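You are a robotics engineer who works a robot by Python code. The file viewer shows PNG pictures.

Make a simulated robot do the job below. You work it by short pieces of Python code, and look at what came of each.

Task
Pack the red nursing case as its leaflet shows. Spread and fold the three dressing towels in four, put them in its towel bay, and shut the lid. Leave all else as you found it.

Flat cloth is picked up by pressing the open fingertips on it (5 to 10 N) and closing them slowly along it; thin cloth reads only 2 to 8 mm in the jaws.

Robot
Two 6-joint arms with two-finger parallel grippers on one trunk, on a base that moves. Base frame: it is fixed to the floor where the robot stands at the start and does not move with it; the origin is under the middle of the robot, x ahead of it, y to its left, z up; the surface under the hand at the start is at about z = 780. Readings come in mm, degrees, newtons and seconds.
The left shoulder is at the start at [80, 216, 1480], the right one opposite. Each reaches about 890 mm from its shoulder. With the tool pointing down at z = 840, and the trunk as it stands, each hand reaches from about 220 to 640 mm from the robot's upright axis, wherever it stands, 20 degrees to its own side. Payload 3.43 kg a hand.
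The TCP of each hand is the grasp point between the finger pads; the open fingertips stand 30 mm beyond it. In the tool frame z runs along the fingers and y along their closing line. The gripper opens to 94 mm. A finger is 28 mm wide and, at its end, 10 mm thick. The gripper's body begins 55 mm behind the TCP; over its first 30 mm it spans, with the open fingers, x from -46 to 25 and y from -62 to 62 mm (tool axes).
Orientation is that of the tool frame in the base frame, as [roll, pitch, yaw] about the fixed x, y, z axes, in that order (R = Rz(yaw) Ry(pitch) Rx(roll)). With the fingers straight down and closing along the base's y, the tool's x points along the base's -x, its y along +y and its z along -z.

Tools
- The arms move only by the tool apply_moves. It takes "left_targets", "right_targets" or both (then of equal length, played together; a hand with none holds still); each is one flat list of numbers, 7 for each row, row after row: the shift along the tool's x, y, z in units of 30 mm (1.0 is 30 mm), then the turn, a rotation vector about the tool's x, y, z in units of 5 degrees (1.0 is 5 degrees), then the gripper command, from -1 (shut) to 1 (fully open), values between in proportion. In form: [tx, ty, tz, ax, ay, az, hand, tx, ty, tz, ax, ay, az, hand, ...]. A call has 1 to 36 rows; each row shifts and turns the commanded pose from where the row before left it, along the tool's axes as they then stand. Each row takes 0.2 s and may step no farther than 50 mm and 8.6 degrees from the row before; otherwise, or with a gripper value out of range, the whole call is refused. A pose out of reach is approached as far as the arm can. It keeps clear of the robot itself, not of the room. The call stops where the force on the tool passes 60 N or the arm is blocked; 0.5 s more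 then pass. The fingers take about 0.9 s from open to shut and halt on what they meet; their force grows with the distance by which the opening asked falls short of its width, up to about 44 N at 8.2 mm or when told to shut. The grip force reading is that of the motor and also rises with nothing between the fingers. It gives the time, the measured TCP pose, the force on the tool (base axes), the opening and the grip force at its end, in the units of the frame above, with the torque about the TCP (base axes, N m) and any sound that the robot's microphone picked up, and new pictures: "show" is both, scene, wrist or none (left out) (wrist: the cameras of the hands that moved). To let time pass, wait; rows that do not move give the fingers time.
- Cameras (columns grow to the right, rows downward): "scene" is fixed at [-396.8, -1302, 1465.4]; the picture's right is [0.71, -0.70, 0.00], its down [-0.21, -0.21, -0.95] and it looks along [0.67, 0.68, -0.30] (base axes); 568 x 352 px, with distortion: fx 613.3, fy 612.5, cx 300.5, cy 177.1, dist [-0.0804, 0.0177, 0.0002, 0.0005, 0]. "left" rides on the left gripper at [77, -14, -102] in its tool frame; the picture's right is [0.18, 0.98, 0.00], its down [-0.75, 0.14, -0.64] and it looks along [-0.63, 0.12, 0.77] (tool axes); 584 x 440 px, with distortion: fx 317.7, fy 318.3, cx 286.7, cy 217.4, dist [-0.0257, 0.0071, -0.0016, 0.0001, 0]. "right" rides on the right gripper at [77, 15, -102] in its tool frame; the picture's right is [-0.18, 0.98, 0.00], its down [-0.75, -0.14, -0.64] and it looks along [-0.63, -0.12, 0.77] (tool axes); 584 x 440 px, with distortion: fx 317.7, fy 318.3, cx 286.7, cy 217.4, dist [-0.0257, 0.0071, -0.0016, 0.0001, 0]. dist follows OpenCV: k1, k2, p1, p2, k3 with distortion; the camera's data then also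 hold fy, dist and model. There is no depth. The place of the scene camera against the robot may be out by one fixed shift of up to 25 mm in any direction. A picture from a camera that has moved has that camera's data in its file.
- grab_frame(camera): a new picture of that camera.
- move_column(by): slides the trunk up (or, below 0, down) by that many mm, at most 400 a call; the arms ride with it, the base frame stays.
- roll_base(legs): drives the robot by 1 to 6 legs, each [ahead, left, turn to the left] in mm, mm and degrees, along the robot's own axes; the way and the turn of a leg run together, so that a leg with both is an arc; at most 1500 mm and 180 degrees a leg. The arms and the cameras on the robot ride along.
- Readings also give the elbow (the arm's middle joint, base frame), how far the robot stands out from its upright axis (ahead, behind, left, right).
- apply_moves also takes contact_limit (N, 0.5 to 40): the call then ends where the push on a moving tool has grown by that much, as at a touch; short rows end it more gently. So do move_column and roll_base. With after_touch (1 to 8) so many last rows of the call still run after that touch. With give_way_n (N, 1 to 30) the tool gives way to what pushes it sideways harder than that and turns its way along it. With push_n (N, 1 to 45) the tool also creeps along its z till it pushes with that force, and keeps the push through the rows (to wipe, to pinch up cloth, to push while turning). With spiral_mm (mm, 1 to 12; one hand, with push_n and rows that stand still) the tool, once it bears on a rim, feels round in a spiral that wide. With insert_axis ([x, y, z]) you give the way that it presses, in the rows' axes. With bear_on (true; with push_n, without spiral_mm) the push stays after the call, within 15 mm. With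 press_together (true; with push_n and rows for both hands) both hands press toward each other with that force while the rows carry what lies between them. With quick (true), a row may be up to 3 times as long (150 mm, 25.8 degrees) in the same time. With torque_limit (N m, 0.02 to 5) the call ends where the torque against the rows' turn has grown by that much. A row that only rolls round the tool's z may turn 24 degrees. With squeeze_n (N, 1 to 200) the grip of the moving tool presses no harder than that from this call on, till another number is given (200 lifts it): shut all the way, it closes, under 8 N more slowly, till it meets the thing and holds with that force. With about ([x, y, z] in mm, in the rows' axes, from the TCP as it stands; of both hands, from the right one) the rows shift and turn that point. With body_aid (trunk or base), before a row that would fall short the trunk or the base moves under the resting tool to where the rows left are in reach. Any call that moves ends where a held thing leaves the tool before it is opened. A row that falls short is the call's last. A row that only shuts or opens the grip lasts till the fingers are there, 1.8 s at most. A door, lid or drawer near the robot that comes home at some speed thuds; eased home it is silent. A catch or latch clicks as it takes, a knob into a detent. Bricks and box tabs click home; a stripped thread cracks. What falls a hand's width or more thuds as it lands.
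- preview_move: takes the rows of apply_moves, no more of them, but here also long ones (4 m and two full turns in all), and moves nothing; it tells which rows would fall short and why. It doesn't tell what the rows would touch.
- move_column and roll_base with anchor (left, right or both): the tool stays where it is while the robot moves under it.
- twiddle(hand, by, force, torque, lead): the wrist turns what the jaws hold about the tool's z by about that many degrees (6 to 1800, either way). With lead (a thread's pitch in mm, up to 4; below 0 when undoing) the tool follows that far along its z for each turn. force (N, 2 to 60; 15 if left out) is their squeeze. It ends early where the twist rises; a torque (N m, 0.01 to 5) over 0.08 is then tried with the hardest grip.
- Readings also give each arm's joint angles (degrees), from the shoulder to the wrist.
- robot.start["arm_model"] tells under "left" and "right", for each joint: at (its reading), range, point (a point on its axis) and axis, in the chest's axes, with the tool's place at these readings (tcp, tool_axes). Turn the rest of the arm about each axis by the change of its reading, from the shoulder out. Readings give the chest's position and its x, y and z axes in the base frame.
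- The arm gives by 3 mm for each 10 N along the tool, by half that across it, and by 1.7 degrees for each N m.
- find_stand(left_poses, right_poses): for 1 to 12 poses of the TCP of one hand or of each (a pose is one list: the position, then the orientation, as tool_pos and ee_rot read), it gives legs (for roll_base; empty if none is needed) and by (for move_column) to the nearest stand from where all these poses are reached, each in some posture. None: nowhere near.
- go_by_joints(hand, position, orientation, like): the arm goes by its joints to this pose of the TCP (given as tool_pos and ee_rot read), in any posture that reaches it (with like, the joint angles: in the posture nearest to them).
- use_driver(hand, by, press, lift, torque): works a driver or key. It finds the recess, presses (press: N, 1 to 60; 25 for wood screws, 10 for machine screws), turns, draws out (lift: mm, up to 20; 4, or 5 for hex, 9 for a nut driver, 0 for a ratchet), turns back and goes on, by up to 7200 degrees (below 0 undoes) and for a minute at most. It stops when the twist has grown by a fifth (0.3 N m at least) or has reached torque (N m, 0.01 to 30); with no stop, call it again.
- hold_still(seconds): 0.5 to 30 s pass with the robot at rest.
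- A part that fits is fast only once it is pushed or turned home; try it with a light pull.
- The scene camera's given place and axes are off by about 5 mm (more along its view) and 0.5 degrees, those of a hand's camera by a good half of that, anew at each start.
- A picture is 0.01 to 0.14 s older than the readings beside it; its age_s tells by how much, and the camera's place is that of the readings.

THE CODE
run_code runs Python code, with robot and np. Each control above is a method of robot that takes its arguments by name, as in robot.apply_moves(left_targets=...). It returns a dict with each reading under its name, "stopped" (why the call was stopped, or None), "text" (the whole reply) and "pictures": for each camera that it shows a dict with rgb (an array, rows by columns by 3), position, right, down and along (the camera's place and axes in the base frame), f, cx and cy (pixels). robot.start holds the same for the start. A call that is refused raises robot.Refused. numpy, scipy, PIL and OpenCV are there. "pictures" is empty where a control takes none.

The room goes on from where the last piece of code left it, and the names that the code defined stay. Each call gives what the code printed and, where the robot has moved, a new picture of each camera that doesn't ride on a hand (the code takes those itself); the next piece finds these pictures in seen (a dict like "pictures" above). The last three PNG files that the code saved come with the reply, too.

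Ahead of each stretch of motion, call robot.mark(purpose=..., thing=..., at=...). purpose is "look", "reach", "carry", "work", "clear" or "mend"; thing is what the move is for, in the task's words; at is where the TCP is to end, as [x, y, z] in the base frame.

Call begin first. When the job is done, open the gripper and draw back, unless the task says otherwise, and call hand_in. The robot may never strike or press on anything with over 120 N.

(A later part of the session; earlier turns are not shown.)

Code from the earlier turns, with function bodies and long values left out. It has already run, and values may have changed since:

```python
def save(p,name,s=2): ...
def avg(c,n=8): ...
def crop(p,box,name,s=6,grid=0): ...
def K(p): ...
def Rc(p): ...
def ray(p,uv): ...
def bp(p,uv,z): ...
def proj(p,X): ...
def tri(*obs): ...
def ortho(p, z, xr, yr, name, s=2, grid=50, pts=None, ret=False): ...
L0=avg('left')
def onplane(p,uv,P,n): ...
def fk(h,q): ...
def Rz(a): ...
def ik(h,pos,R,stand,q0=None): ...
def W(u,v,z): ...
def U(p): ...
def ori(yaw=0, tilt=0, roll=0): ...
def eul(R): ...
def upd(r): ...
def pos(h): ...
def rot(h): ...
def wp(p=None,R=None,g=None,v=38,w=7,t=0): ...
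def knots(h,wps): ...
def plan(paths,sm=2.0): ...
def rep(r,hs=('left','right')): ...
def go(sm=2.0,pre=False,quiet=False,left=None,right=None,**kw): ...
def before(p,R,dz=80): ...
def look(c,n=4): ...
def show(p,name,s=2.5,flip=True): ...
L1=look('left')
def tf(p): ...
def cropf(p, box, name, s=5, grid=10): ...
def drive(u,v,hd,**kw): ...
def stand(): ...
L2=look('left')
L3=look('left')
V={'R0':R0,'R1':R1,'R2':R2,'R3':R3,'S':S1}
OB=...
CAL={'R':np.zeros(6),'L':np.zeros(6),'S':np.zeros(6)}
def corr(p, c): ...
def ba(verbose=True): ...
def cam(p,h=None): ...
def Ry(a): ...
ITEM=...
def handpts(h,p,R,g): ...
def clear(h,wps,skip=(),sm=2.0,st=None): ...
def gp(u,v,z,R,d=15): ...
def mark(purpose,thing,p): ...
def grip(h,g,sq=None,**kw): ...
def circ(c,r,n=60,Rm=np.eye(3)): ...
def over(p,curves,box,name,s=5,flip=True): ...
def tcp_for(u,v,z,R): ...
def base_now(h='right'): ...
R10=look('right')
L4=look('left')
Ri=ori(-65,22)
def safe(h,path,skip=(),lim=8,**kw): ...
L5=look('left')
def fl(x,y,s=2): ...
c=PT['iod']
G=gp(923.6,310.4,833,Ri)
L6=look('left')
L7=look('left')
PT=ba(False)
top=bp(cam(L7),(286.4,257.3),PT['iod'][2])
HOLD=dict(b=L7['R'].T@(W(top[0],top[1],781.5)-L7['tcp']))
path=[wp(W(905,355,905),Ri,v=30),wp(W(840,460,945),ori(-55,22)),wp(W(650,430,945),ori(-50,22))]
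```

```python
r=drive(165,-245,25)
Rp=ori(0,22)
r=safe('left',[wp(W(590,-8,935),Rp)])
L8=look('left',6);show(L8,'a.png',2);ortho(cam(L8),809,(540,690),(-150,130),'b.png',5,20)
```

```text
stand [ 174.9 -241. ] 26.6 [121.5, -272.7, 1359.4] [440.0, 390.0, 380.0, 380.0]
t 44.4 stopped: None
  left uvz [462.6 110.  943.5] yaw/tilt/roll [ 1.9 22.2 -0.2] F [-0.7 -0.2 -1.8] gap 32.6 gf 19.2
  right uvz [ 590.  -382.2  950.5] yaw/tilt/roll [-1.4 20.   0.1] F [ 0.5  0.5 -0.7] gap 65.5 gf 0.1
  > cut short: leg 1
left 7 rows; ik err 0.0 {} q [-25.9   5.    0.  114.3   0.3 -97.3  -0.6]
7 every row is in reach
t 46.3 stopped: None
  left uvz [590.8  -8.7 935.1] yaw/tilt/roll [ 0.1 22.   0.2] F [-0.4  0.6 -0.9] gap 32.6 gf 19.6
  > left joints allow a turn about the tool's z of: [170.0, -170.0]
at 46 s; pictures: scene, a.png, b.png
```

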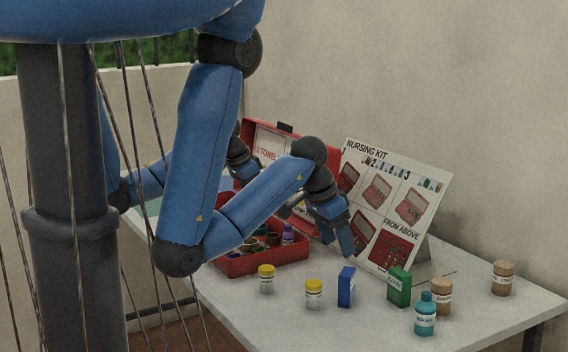

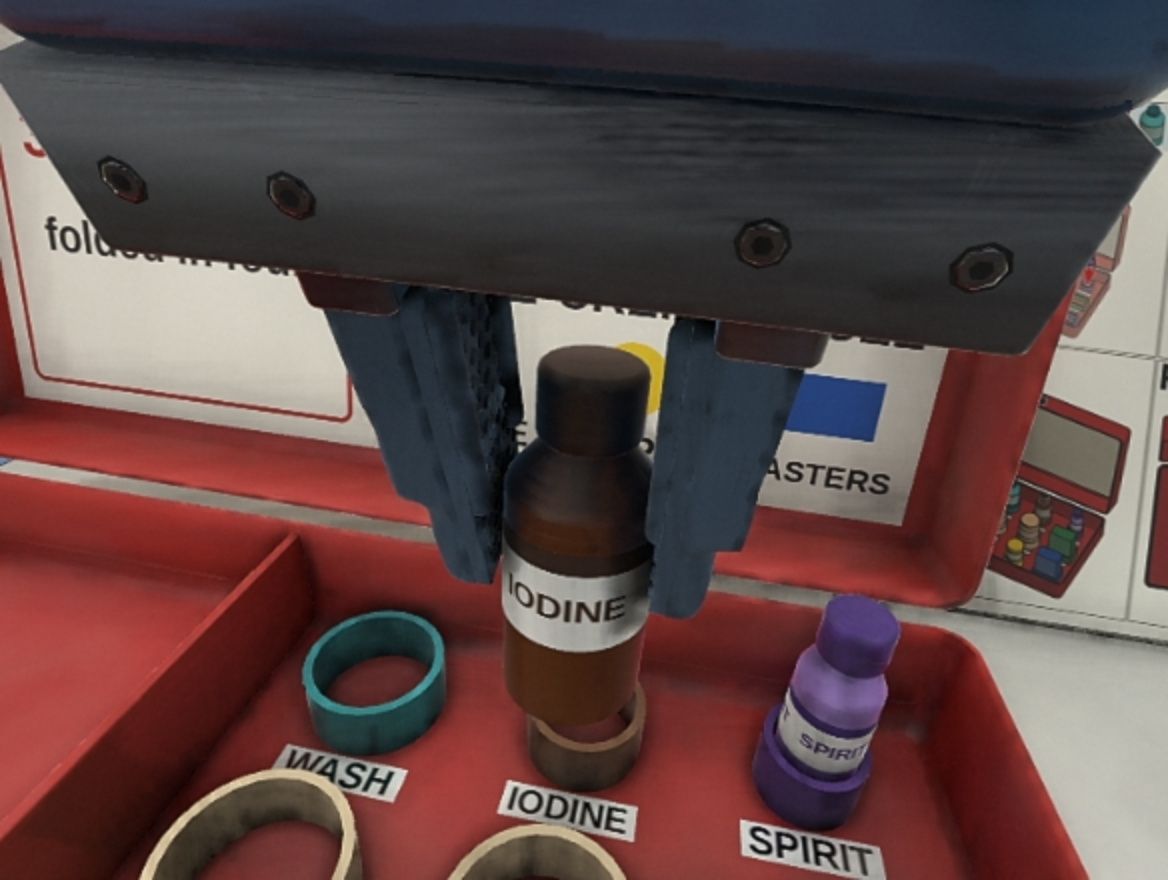

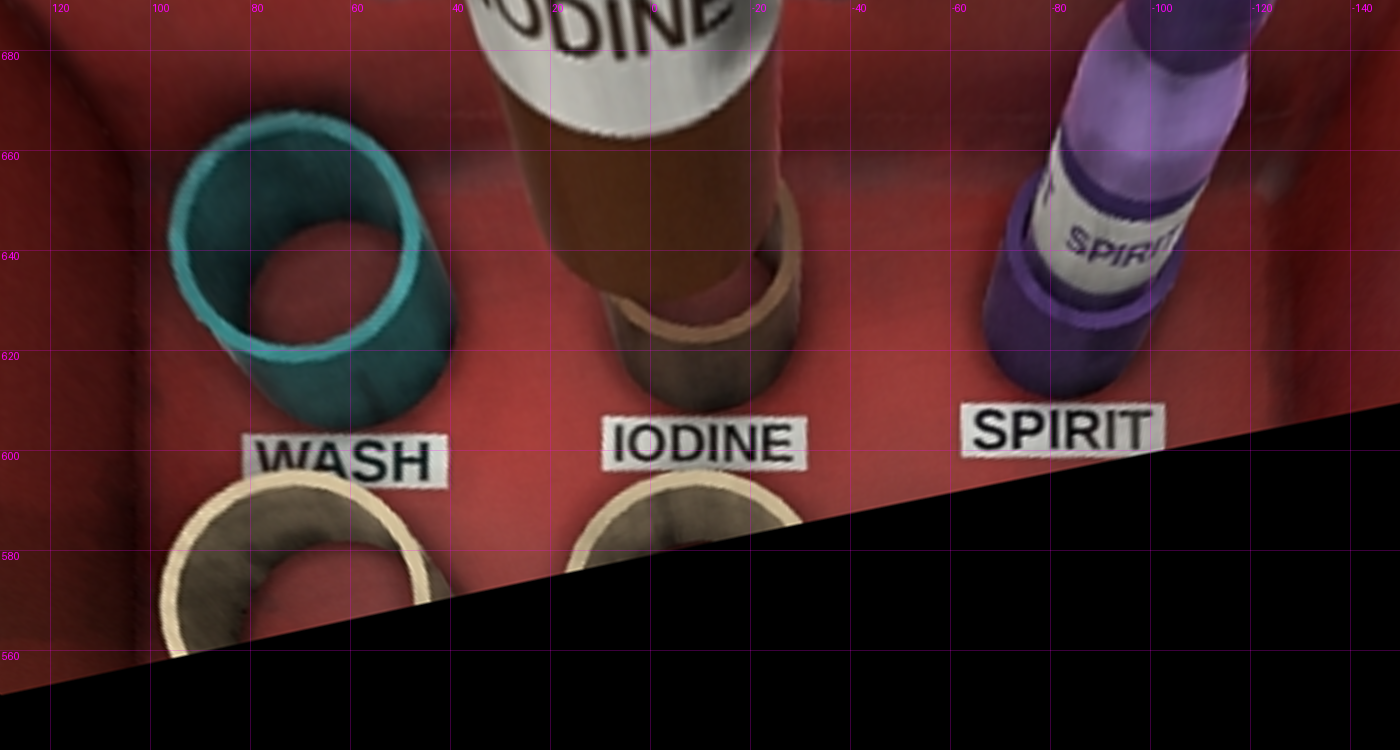

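```python
Rp=ori(0,21.9)
r=safe('left',[wp(tcp_for(638,-9.5,838,Rp),Rp,v=25),wp(tcp_for(642.4,-9.5,815,Rp),v=12)])
L9=look('left',6);b=base_now('left');print(b)
over(L9,[circ(b,17),circ([642.4,-9.5,809],21.2),circ(b+[0,0,81.7],10.7)],(220,30,380,290),'a.png',4.5)
```

```text
left 6 rows; ik err 0.0 {'lid': (32, 5, 0), 'case': (5, 5, 2), 'spirit': (44, 5, 9)} q [-26.    8.9   0.   99.3   0.2 -86.3  -0.6]
6 every row is in reach
t 47.9 stopped: None
  left uvz [631.6  -8.5 880.3] yaw/tilt/roll [ 0.1 22.   0.2] F [-0.3  0.6  0.1] gap 32.6 gf 19.3
  > left joints allow a turn about the tool's z of: [170.0, -170.0]
[642.2  -9.6 814.3]
at 48 s; pictures: scene, a.png
```

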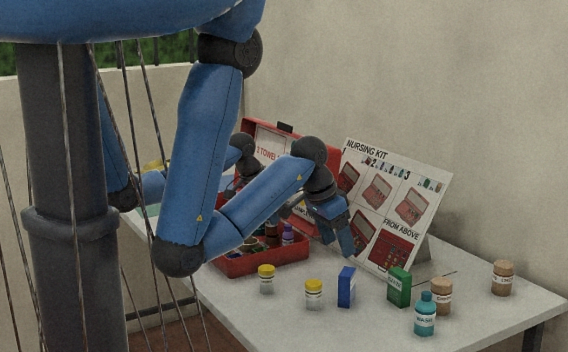

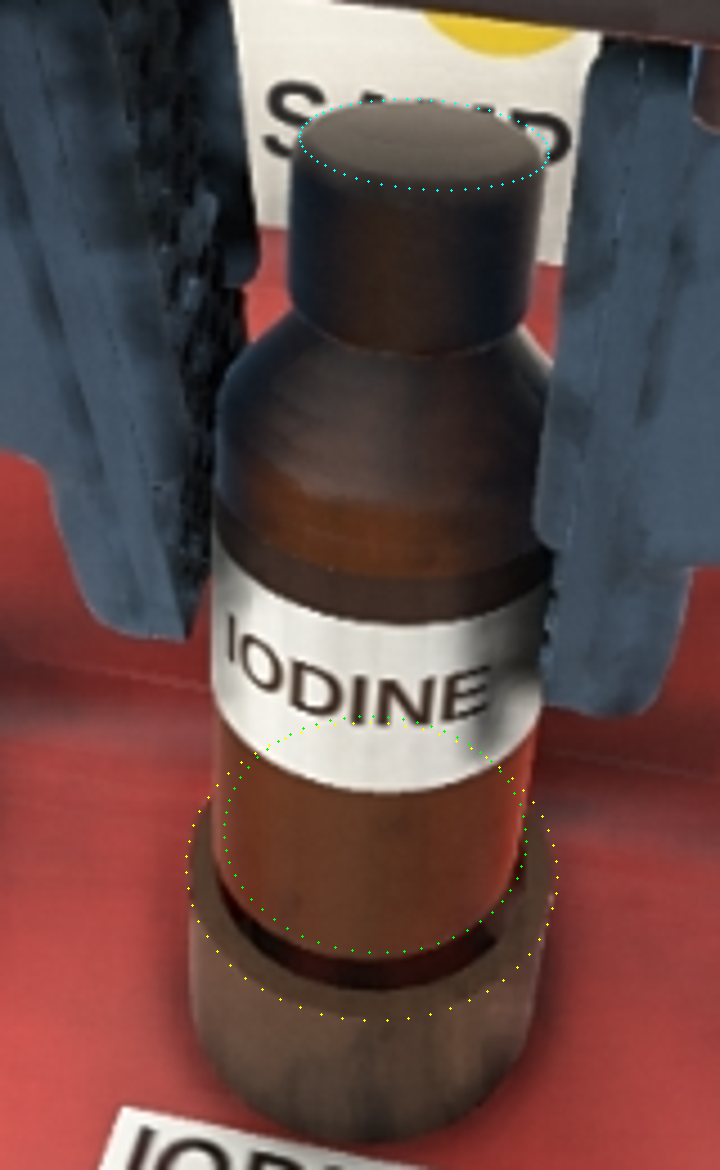

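```python
p=pos('left')
r=go(left=[wp(p+W(1.5,-.5,-3),v=4),wp(p+W(1.5,-.5,-33),v=5)],contact_limit=7,sm=1)
b=base_now('left');print(b)
L10=look('left');show(L10,'a.png',2)
```

```text
t 50.3 stopped: stopped in row 8 (left hand): the force on the tool changed by as much as was asked; the commanded pose now lies on the row's line, as far along as the tool got
  left uvz [633.6  -8.5 852.1] yaw/tilt/roll [-0.2 22.3 -0. ] F [-0.6  0.7  1.6] gap 32.6 gf 19.7
  > left joints allow a turn about the tool's z of: [170.0, -170.0]
  > stopped in row 8 (left hand): the force on the tool changed by as much as was asked; the commanded pose now lies on the row's line, as far along as the tool got
[644.5  -9.9 786.2]
at 50 s; pictures: scene, a.png
```

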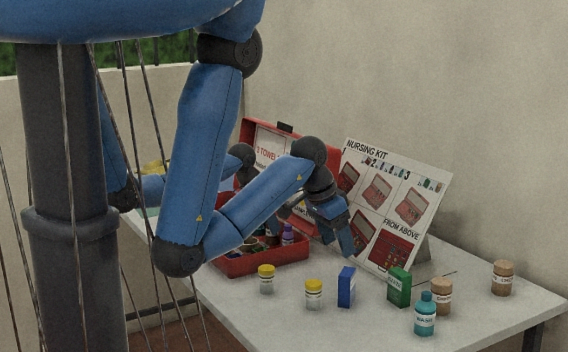

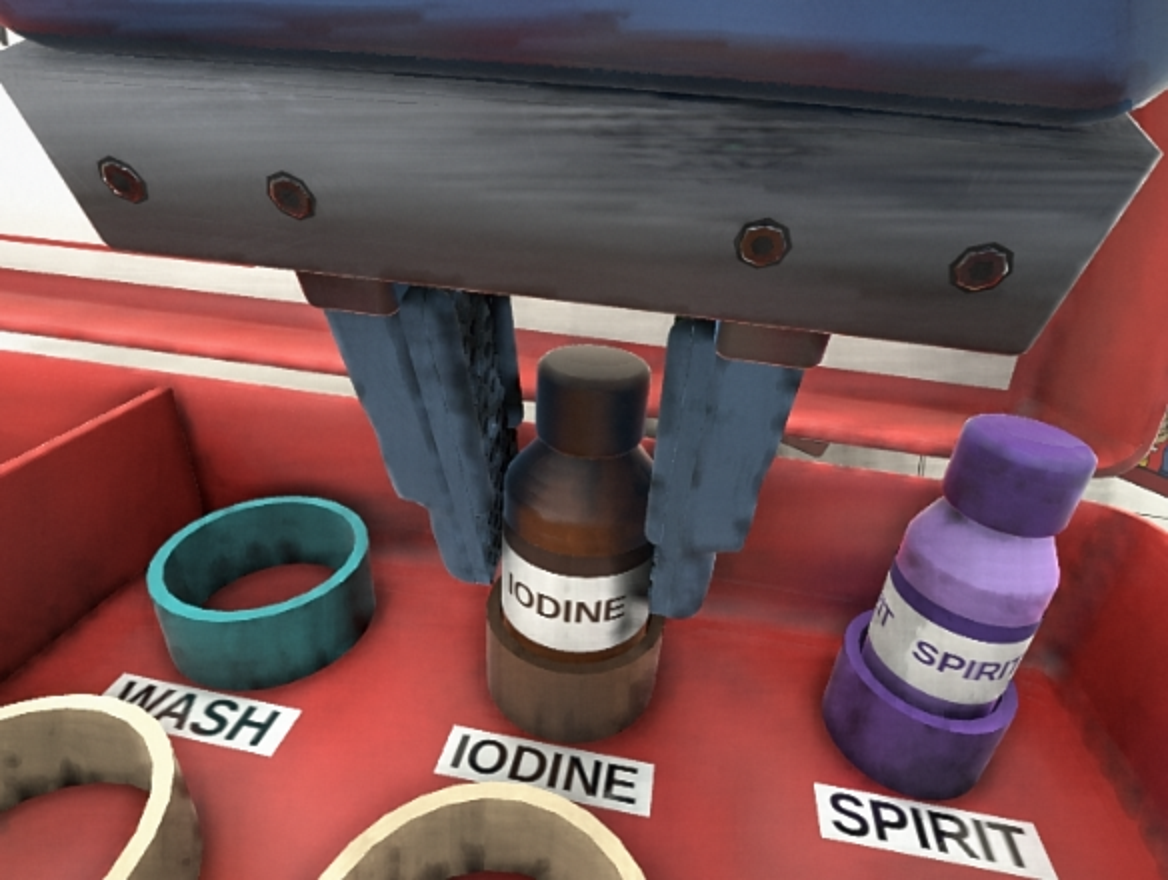

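```python
ITEM['iodine']=(643,-9,868,18)
mark('clear','iodine bottle',W(420,330,960))
r=grip('left',48)
Rw=ori(-10,20);G=gp(685.9,-564.7,838,Rw)
p=pos('left')
lp=[wp(p+W(-8,0,58),v=28),wp(W(560,80,955),ori(10,22),60),wp(W(420,330,960),ori(25,22),60,v=45)]
rp=[wp(W(660,-470,950),ori(-5,20),70),wp(W(655,-560,930),Rw,70)]
clear('left',lp,['iodine','case']);clear('right',rp);t=go(left=lp,right=rp,pre=True)
if 'every row' in t:
    mark('reach','wash bottle',G)
    r=go(left=lp,right=rp)
    R12=look('right');show(R12,'a.png',2);crop(R12,(190,20,390,240),'b.png',5,10)
```

```text
t 51.2 stopped: None
  left uvz [633.   -8.9 851.8] yaw/tilt/roll [-0.2 21.7 -0.1] F [-1.4  0.1 -0.7] gap 47.6 gf 0.0
  > left joints allow a turn about the tool's z of: [170.0, -170.0]
left 14 rows; ik err 0.0 {'lid': (31, 0, 21), 'spirit': (17, 0, 9)} q [  30.5    7.5    0.   116.    11.8 -104.4  -27.2]
right 8 rows; ik err 0.0 {'wash': (34, 6, 2)} q [  58.2   -7.1    0.   127.1    7.4 -101.3  -19. ]
14 right hand would fall short: row 1, 2, 3, 4, 5, 6, 7, 8, 9, 10, 11, 12, 13, 14 (row 1: the arm would meet the robot's body; short by 3.0 mm and 0.0 degrees; another posture of the arm reaches the last pose; with body_aid the robot looks for a place from which the rows are in reach)
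at 51 s; pictures: scene
```

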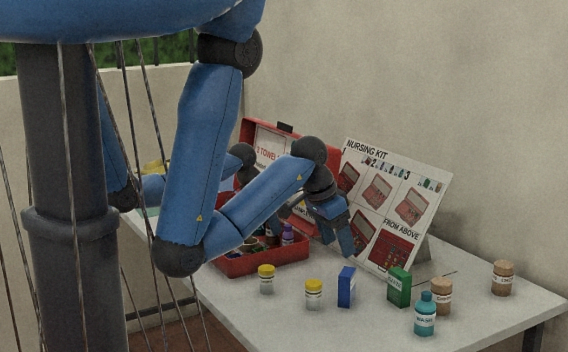

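```python
for Rw in (ori(-10,20),ori(0,15)):
  G=gp(685.9,-564.7,838,Rw)
  for rp in ([wp(W(650,-420,950),ori(-3,20),70),wp(W(670,-560,930),Rw,70),wp(G)],[wp(W(680,-420,950),ori(-3,20),70),wp(W(685,-560,935),Rw,70),wp(G)]):
    clear('right',rp);t=go(right=rp,pre=True)
```

```text
right 10 rows; ik err 0.0 {'wash': (14, 9, 22), 'crepe1': (37, 9, 21), 'gauze': (41, 9, 29)} q [ 56.3  -6.8   0.  112.3   6.6 -86.6 -19. ]
10 right hand would fall short: row 1, 2, 3, 4, 5, 6, 7, 8, 9, 10 (row 1: the arm would meet the robot's body; short by 5.0 mm and 0.0 degrees; another posture of the arm reaches the last pose; with body_aid the robot looks for a place from which the rows are in reach)
right 11 rows; ik err 0.0 {'wash': (13, 8, 2), 'crepe1': (36, 8, 21), 'gauze': (41, 10, 29)} q [ 56.3  -6.8   0.  112.3   6.6 -86.6 -19. ]
11 every row is in reach
right 10 rows; ik err 0.0 {'wash': (14, 9, 22), 'gauze': (41, 8, 29)} q [ 56.8  -3.3   0.  109.8   7.5 -93.4 -28.9]
10 right hand would fall short: row 1, 2, 3, 4, 5, 6, 7, 8, 9, 10 (row 1: the arm would meet the robot's body; short by 5.0 mm and 0.0 degrees; another posture of the arm reaches the last pose; with body_aid the robot looks for a place from which the rows are in reach)
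right 11 rows; ik err 0.0 {'wash': (13, 8, 2), 'gauze': (40, 9, 29)} q [ 56.8  -3.3   0.  109.8   7.5 -93.4 -28.9]
11 every row is in reach
at 51 s; pictures: scene
```

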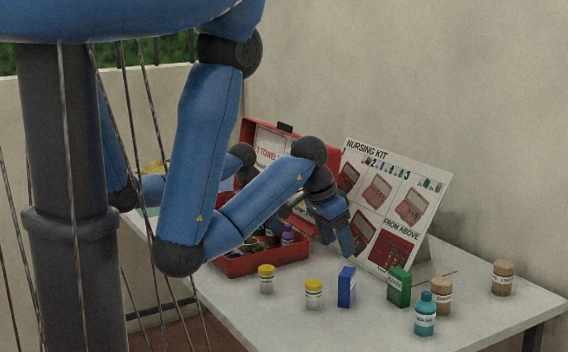

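```python
Rw=ori(-10,20);G=gp(685.9,-564.7,838,Rw)
rp=[wp(W(680,-420,950),ori(-3,20),70),wp(W(680,-562,925),Rw,70)]
t=go(left=lp,right=rp,pre=True)
if 'every row' in t:
    mark('reach','wash bottle',G)
    r=go(left=lp,right=rp)
    R12=look('right');show(R12,'a.png',2);crop(R12,(190,0,390,220),'b.png',5,10)
```

```text
14 every row is in reach
t 54.5 stopped: None
  left uvz [418.6 330.3 959.9] yaw/tilt/roll [25.1 22.  -0.1] F [-0.7  0.  -0.8] gap 60.7 gf 0.1
  right uvz [ 679.8 -561.9  924.5] yaw/tilt/roll [-9.9 19.7 -0. ] F [-0.7  1.3  0. ] gap 69.5 gf 0.1
  > left joints allow a turn about the tool's z of: [140.0, -200.0]
  > right joints allow a turn about the tool's z of: [190.0, -150.0]
at 54 s; pictures: scene, a.png, b.png
```

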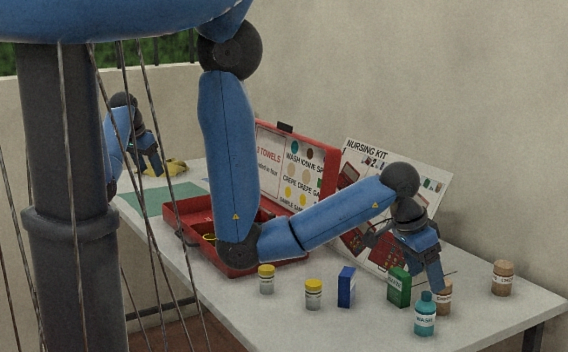

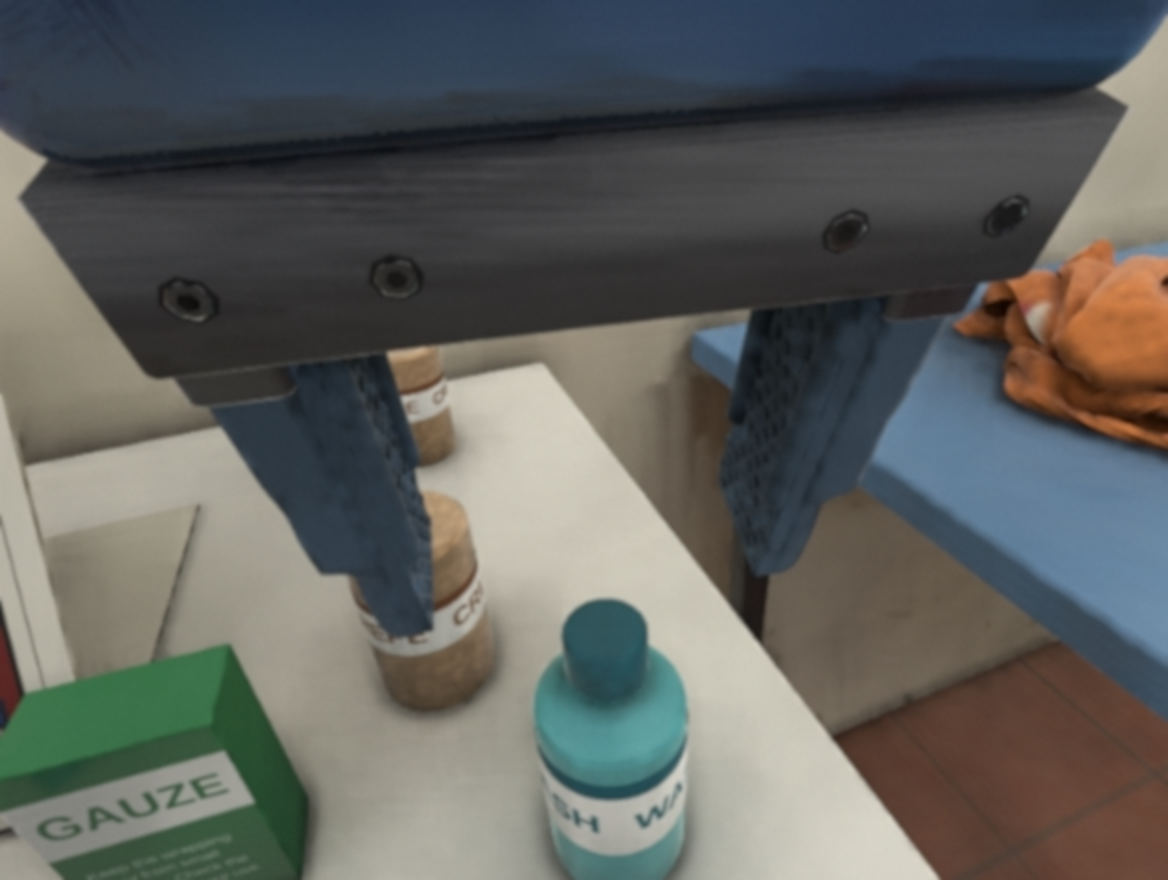

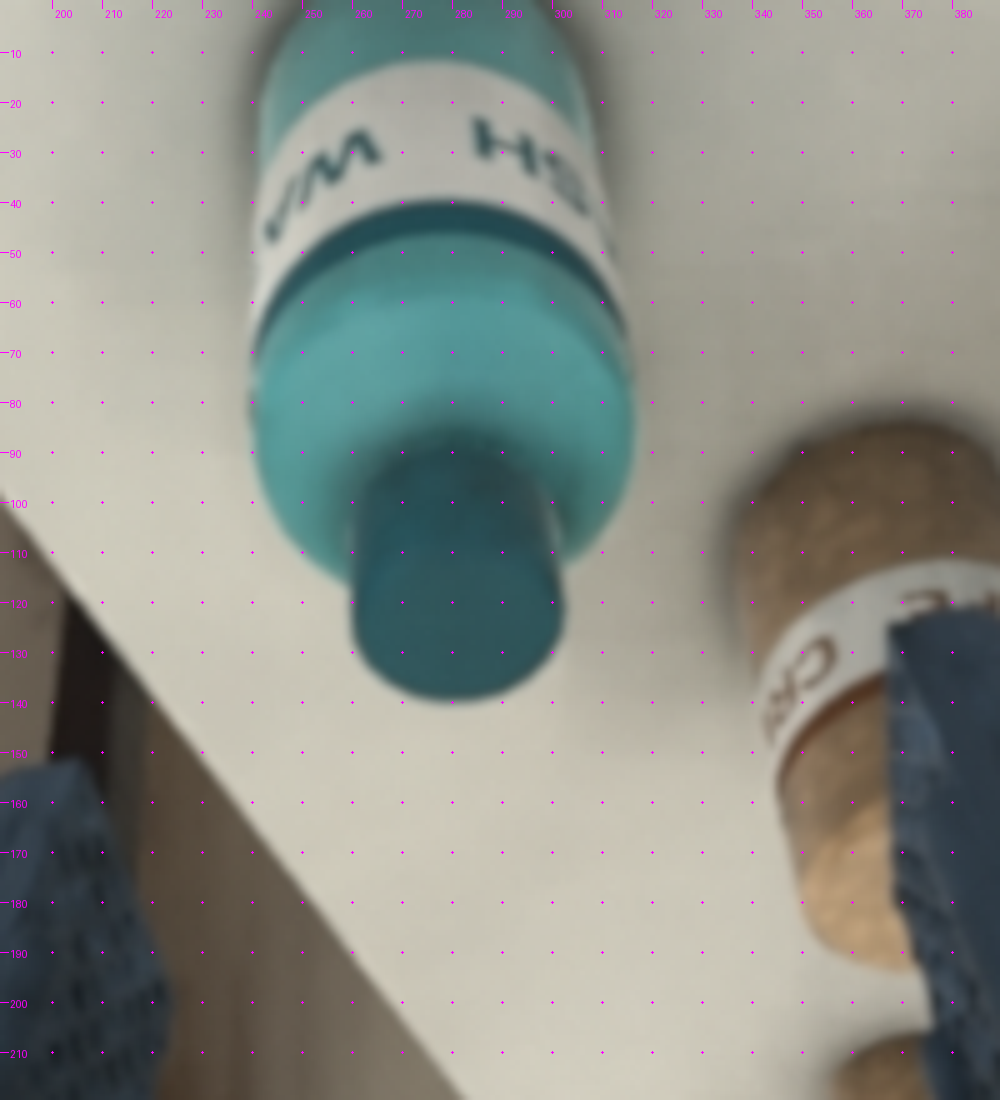

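```python
V['R12']=R12;V['R10']=R10;OB['wash']['R12']=(281,124);OB['wash']['R10']=fl(949,459)
OB['gBR']['R12']=fl(229,646);OB['gFR']['R12']=fl(212,726)
OB['gBR']['R10']=fl(688,465);OB['gBL']['R10']=fl(580,482);OB['gbR']['R10']=fl(702,626);OB['gbL']['R10']=fl(599,643)
OB['pF']['R10']=fl(503,645);OB['pL']['R10']=fl(439,703);OB['pR']['R10']=fl(627,721);OB['pN']['R10']=fl(570,797)
OB['gFL'].pop('R1')
PT=ba(False)
for k in('wash','gFR','gFL','gBR','gBL','gbR','gbL','pN','pR','pF','pL','crepe1','crepe2','s1','s2'):print(k,PT[k])
print(CAL)
c=PT['wash'];G=gp(c[0],c[1],838,Rw)
r=safe('right',[wp(G+[0,0,25],Rw,70,v=25),wp(G,v=14)],['wash'])
R13=look('right')
r=grip('right',0,25)
R14=look('right');crop(R14,(200,30,380,290),'b.png',4,10)
over(R14,[circ([c[0],c[1],782],21.5),circ(c,10.7)],(200,30,380,290),'a.png',4)
```

```text
wash [ 686.8 -565.2  871.1]
gFR [ 708.7 -466.6  857.1]
gFL [ 712.3 -415.4  855.5]
gBR [ 734.8 -468.4  858.6]
gBL [ 738.3 -417.4  857.7]
gbR [ 708.2 -467.1  781.9]
gbL [ 710.3 -416.1  783.4]
pN [ 595.8 -385.3  859.1]
pR [ 613.  -405.2  859.3]
pF [ 652.3 -373.7  858.3]
pL [ 634.9 -352.6  858.3]
crepe1 [ 773.9 -520.5  854.2]
crepe2 [ 957.2 -537.8  854.2]
s1 [ 496.7 -238.4  842.7]
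s2 [ 549.5 -357.   841.8]
{'R': array([-1.7, -1.5,  2.7,  0.1, -0.3, -0.1]), 'L': array([-4. , -2.5,  7.3, -0.3, -0.1,  0.1]), 'S': array([-16.3, -10.5,   2.1,  -0. ,  -0.1,  -0.2])}
right 6 rows; ik err 0.0 {'crepe1': (36, 3, 21), 'gauze': (41, 4, 29)} q [ 56.3  -6.6   0.  112.1   6.6 -86.6 -19. ]
6 every row is in reach
t 56.0 stopped: None
  right uvz [ 682.8 -564.7  852.5] yaw/tilt/roll [-9.9 20.1 -0.2] F [ 2.3 -0.5  1.1] gap 69.5 gf 0.1
  > right joints allow a turn about the tool's z of: [190.0, -150.0]
t 58.1 stopped: None
  right uvz [ 682.3 -564.5  852. ] yaw/tilt/roll [-10.   20.1   0.1] F [0.3 0.8 0.7] gap 40.5 gf 26.1
  > right joints allow a turn about the tool's z of: [190.0, -150.0]
at 58 s; pictures: scene, b.png, a.png
```

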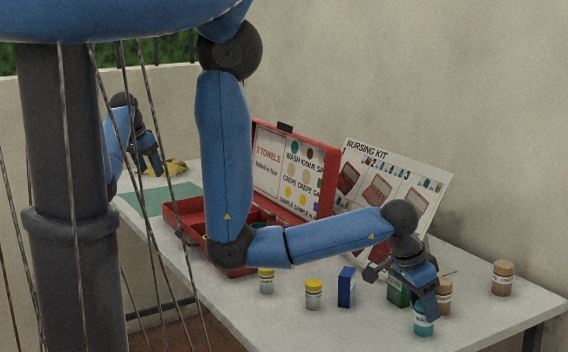

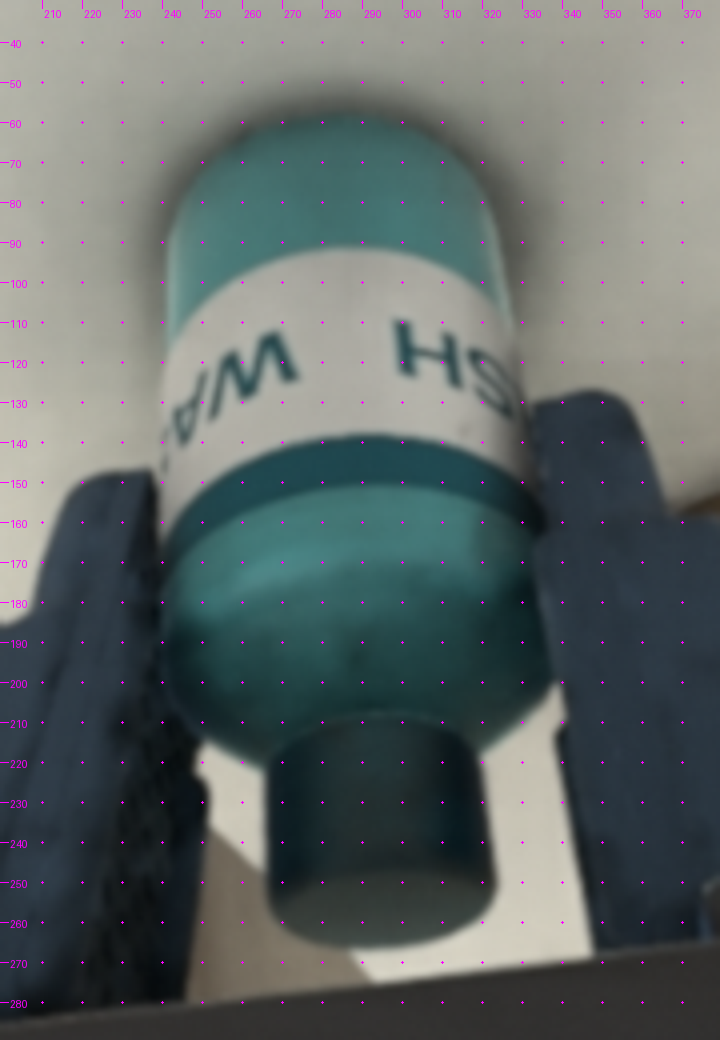

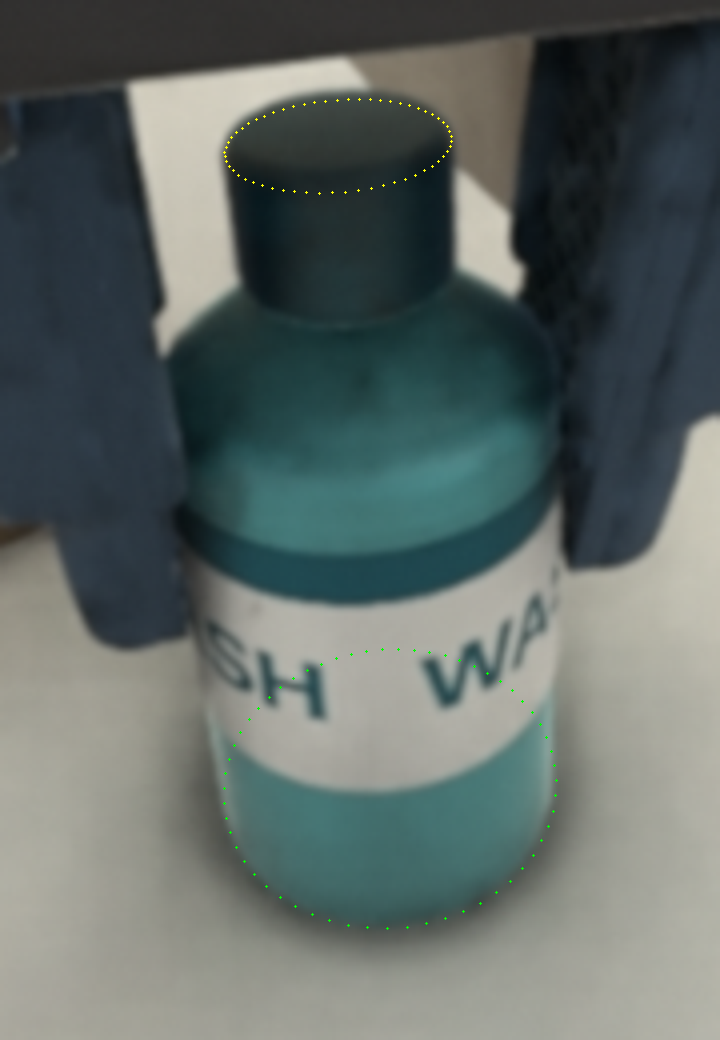

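```python
HOLD=dict(b=R14['R'].T@(W(686.4,-565.0,781.5)-R14['tcp']));print(HOLD)
ITEM.pop('wash');Rp=ori(0,20.1)
SOCK={'wash':(643.3,73.2),'crepeA':(569.5,73.2),'crepeB':(569.3,-7.8),'gauze':(569.2,-88.6),'sA':(495.7,73.2),'sB':(495.5,-7.8),'pl':(495.3,-88.6)}
mark('carry','wash bottle',tcp_for(*SOCK['wash'],786,Rp))
path=[wp(W(688,-562,950),Rw,v=30),wp(W(682,-420,965),ori(-3,20)),wp(W(605,-200,960),ori(5,20),v=42),wp(W(605,40,950),Rp,v=42),wp(tcp_for(632,73.2,850,Rp),v=30),wp(tcp_for(*SOCK['wash'],815,Rp),v=14)]
r=safe('right',path)
R15=look('right',6);b=base_now();print(b)
over(R15,[circ(b,21.5),circ([*SOCK['wash'],809],25.3),circ(b+[0,0,91],10.7)],(200,10,380,290),'a.png',4)
```

```text
{'b': array([20.3,  0.1, 67.6])}
right 25 rows; ik err 0.0 {'lid': (26, 24, 1), 'case': (10, 24, 2), 'iodine': (43, 24, 11)} q [-37.8  28.1   0.   72.2 -18.1 -91.3  62.5]
25 every row is in reach
t 63.3 stopped: None
  right uvz [640.8  73.6 884.2] yaw/tilt/roll [ 0.  20.2 -0. ] F [0.8 1.6 1.2] gap 40.5 gf 25.7
  > right joints allow a turn about the tool's z of: [110.0, -230.0]
[645.   73.8 813.7]
at 63 s; pictures: scene, a.png
```

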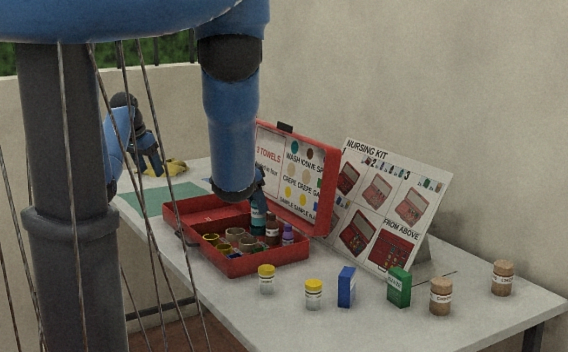

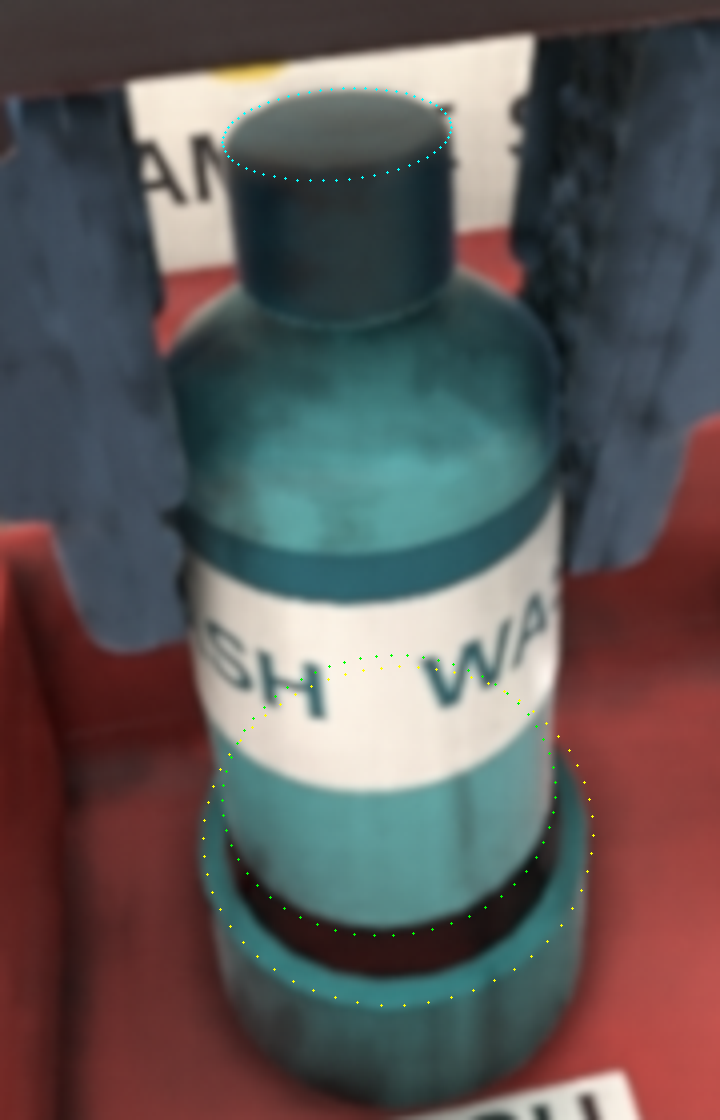

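```python
def insert(h,u,v,zend=781,cl=7):
    b=base_now(h);p=pos(h);d=W(u-b[0],v-b[1],0)
    r=go(**{h:[wp(p+d+[0,0,-2],v=4),wp(p+d+[0,0,zend-b[2]],v=5)]},contact_limit=cl,sm=1)
    b=base_now(h);print('base',b);return b
b=insert('right',643.3,73.5)
R16=look('right');show(R16,'a.png',2)
```

```text
t 65.7 stopped: stopped in row 8 (right hand): the force on the tool changed by as much as was asked; the commanded pose now lies on the row's line, as far along as the tool got
  right uvz [639.6  73.6 857.2] yaw/tilt/roll [-0.1 20.3  0.1] F [1.4 0.4 0.8] gap 40.5 gf 25.9
  > right joints allow a turn about the tool's z of: [100.0, -230.0]
  > stopped in row 8 (right hand): the force on the tool changed by as much as was asked; the commanded pose now lies on the row's line, as far along as the tool got
base [644.   73.8 786.7]
at 66 s; pictures: scene, a.png
```

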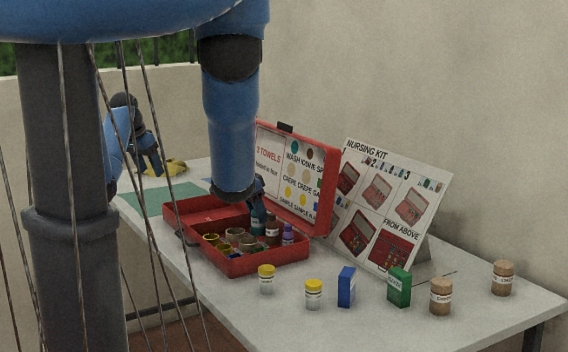

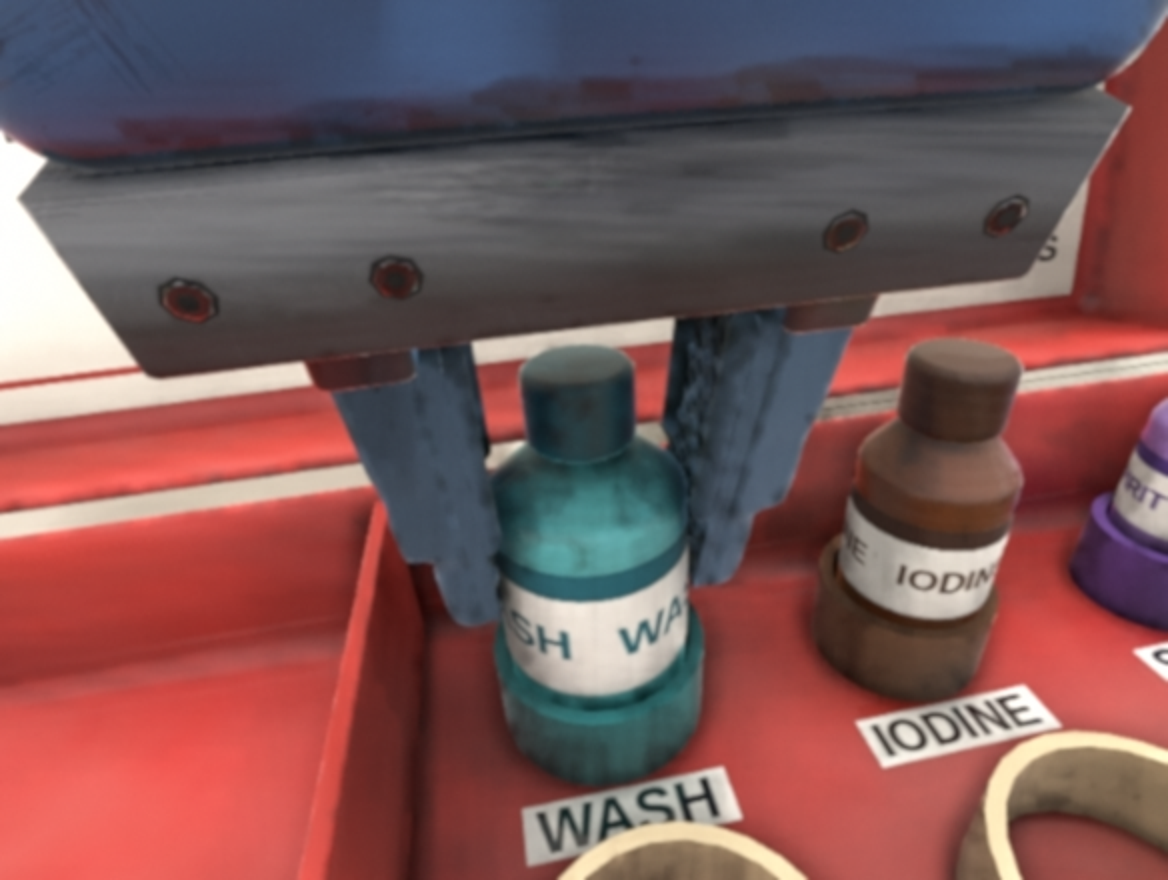

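```python
ITEM['wash']=(643.5,73.5,877,22)
mark('clear','wash bottle',W(610,40,950))
r=grip('right',51)
Rg=ori(-3.6,20);G=gp(723.3,-442.1,837,Rg);p=pos('right')
mark('reach','gauze box',G)
path=[wp(p+W(-8,0,62),v=28),wp(W(605,0,950),ori(3,20),60),wp(W(610,-200,950),ori(3,20),72,v=45),wp(W(700,-441,925),Rg,76,v=42)]
r=safe('right',path,['wash','case'])
R17=look('right');show(R17,'a.png',2)
def box(c,a,b,yaw,z,n=15):
    C=np.array([[a,b],[a,-b],[-a,-b],[-a,b],[a,b]])/2;P=np.vstack([np.linspace(C[i],C[i+1],n) for i in range(4)])
    return np.c_[P,np.zeros(len(P))]@Rz(yaw).T+[c[0],c[1],z]
over(R17,[box((723.3,-442.1),26.5,51,-3.6,857.5),box((723.3,-442.1),26.5,51,-3.6,782)],(190,0,390,220),'b.png',5)
```

```text
t 66.4 stopped: None
  right uvz [639.1  72.8 856.4] yaw/tilt/roll [-0.1 20.2  0.1] F [0.5 1.1 0. ] gap 51.5 gf 0.1
  > right joints allow a turn about the tool's z of: [100.0, -230.0]
right 18 rows; ik err 0.0 {'lid': (25, 0, 21), 'gauze': (35, 16, 2), 'pl': (43, 13, 3), 'iodine': (16, 0, 9)} q [ 34.2  -6.7   0.  125.8   1.4 -99.2  -3.6]
18 every row is in reach
t 70.4 stopped: None
  right uvz [ 698.9 -440.   927.6] yaw/tilt/roll [-3.5 20.2 -0.1] F [0.2 0.8 0.9] gap 75.5 gf 0.1
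  > right joints allow a turn about the tool's z of: [170.0, -160.0]
at 70 s; pictures: scene, a.png, b.png
```

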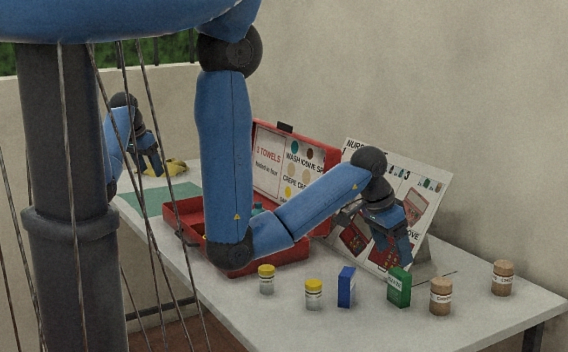

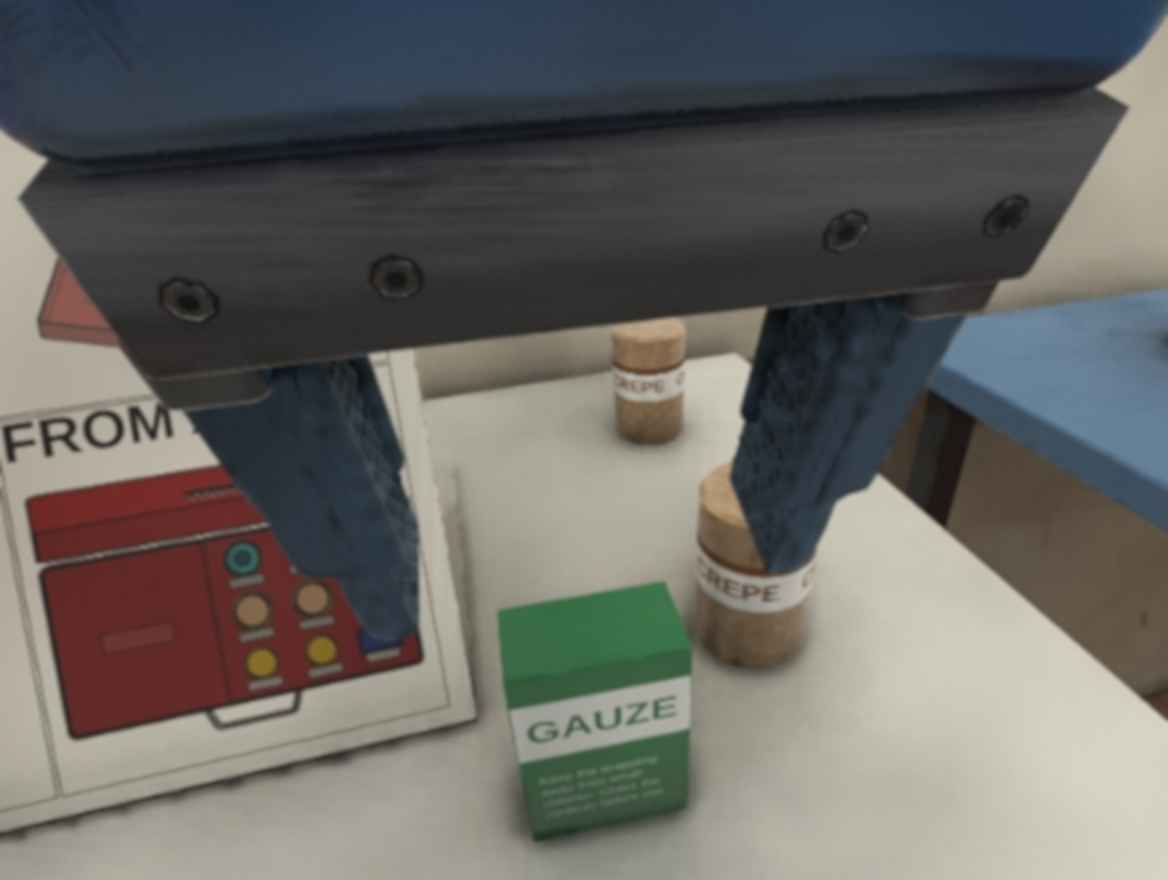

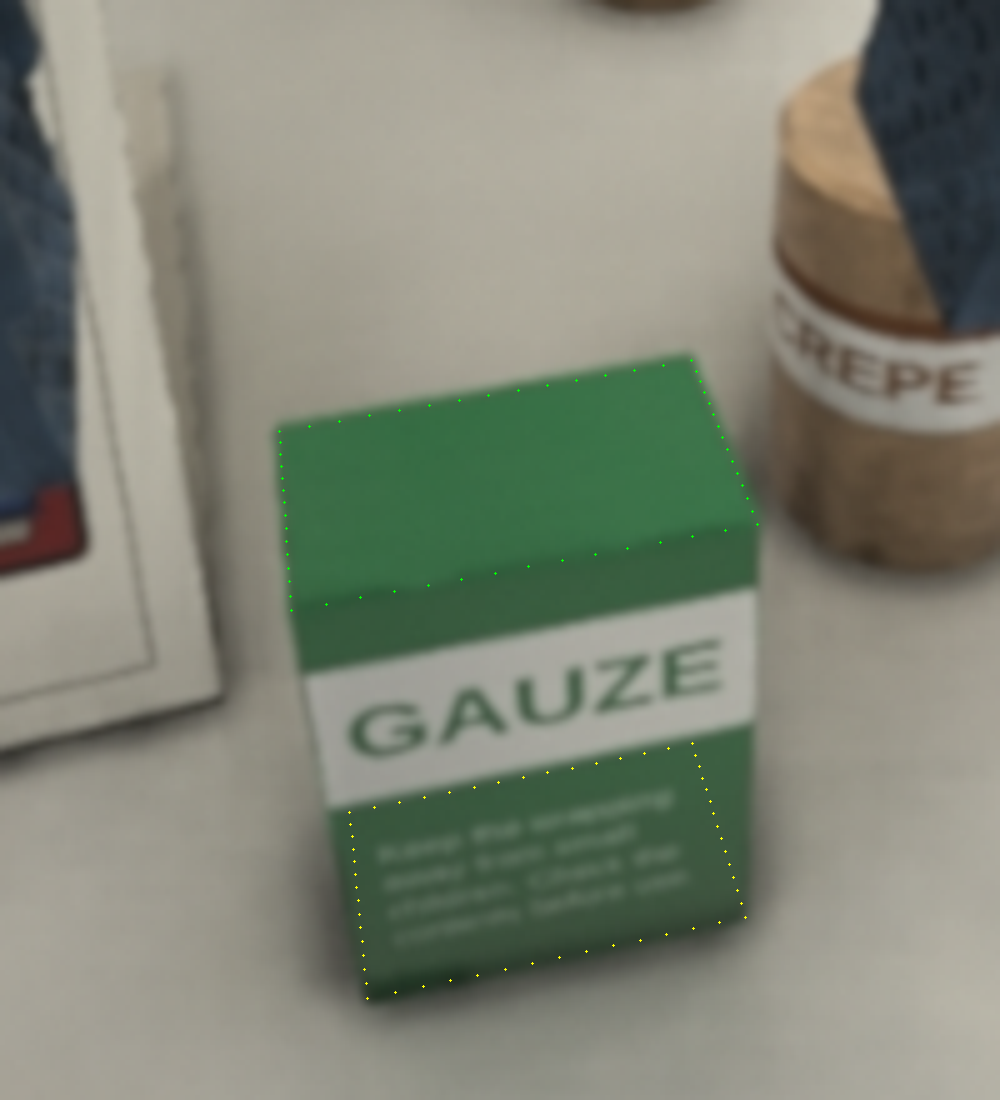

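```python
r=safe('right',[wp(G+[0,0,25],Rg,76,v=25),wp(G,v=14)],['gauze'])
r=grip('right',0,20)
R18=look('right')
over(R18,[box((723.3,-442.1),26.5,51,-3.6,857.5),box((723.3,-442.1),26.5,51,-3.6,782)],(190,30,390,280),'b.png',4)
```

```text
right 6 rows; ik err 0.0 {'leaflet': (40, 5, 21), 'crepe1': (20, 3, 1), 'pl': (39, 5, 85)} q [ 33.9  -7.1   0.  112.4   1.3 -85.4  -3.6]
6 every row is in reach
t 71.9 stopped: None
  right uvz [ 717.6 -442.2  850.1] yaw/tilt/roll [-3.5 20.1 -0.1] F [ 0.6 -0.1 -0.6] gap 75.5 gf 0.0
  > right joints allow a turn about the tool's z of: [170.0, -160.0]
t 73.8 stopped: None
  right uvz [ 718.1 -442.4  850.4] yaw/tilt/roll [-3.5 20.1 -0.2] F [ 1.   0.6 -1.8] gap 54.4 gf 20.6
  > right joints allow a turn about the tool's z of: [170.0, -160.0]
at 74 s; pictures: scene, b.png
```

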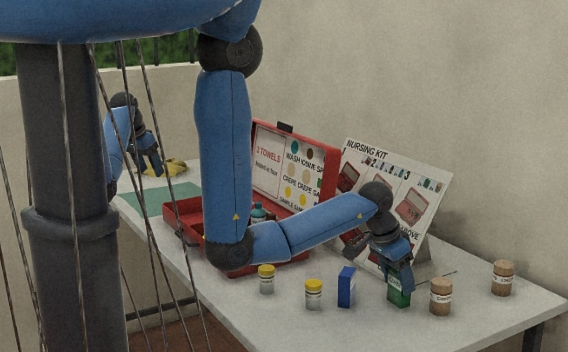

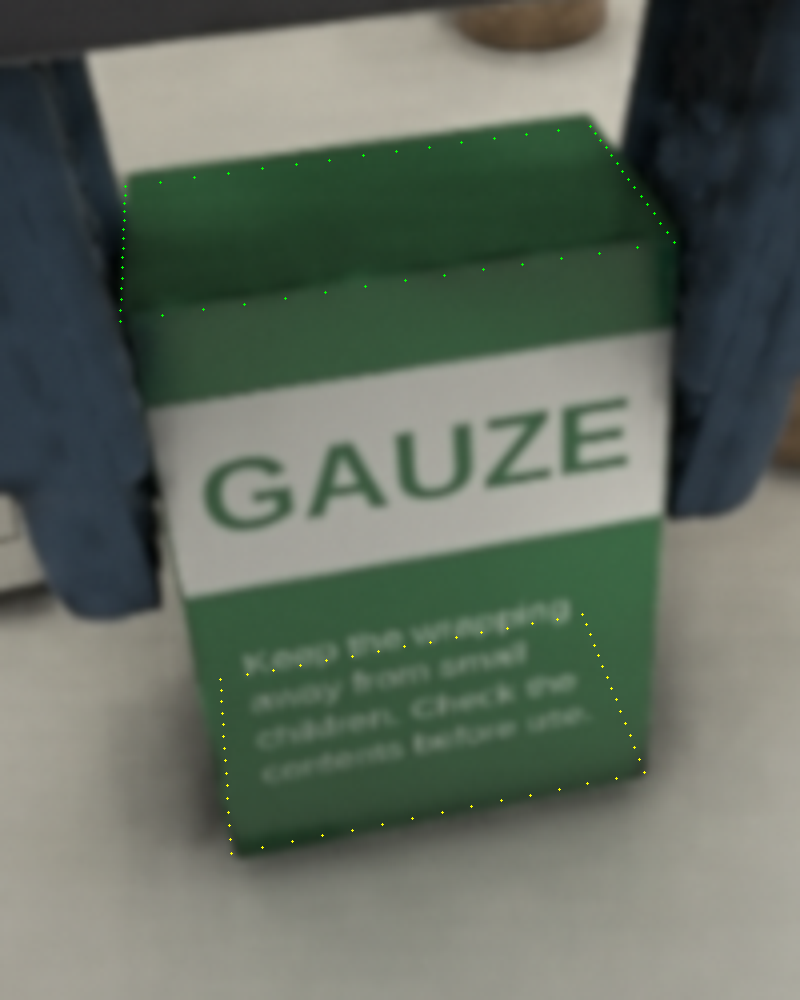

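```python
r=upd(robot.hold_still(seconds=0.5));rep(r,['right'])
R19=look('right');show(R19,'a.png',2.5)
```

```text
t 74.3 stopped: None
  right uvz [ 718.4 -442.2  850.5] yaw/tilt/roll [-3.5 20.1 -0.2] F [ 0.8  0.7 -1.3] gap 54.4 gf 20.8
at 74 s; pictures: scene, a.png
```

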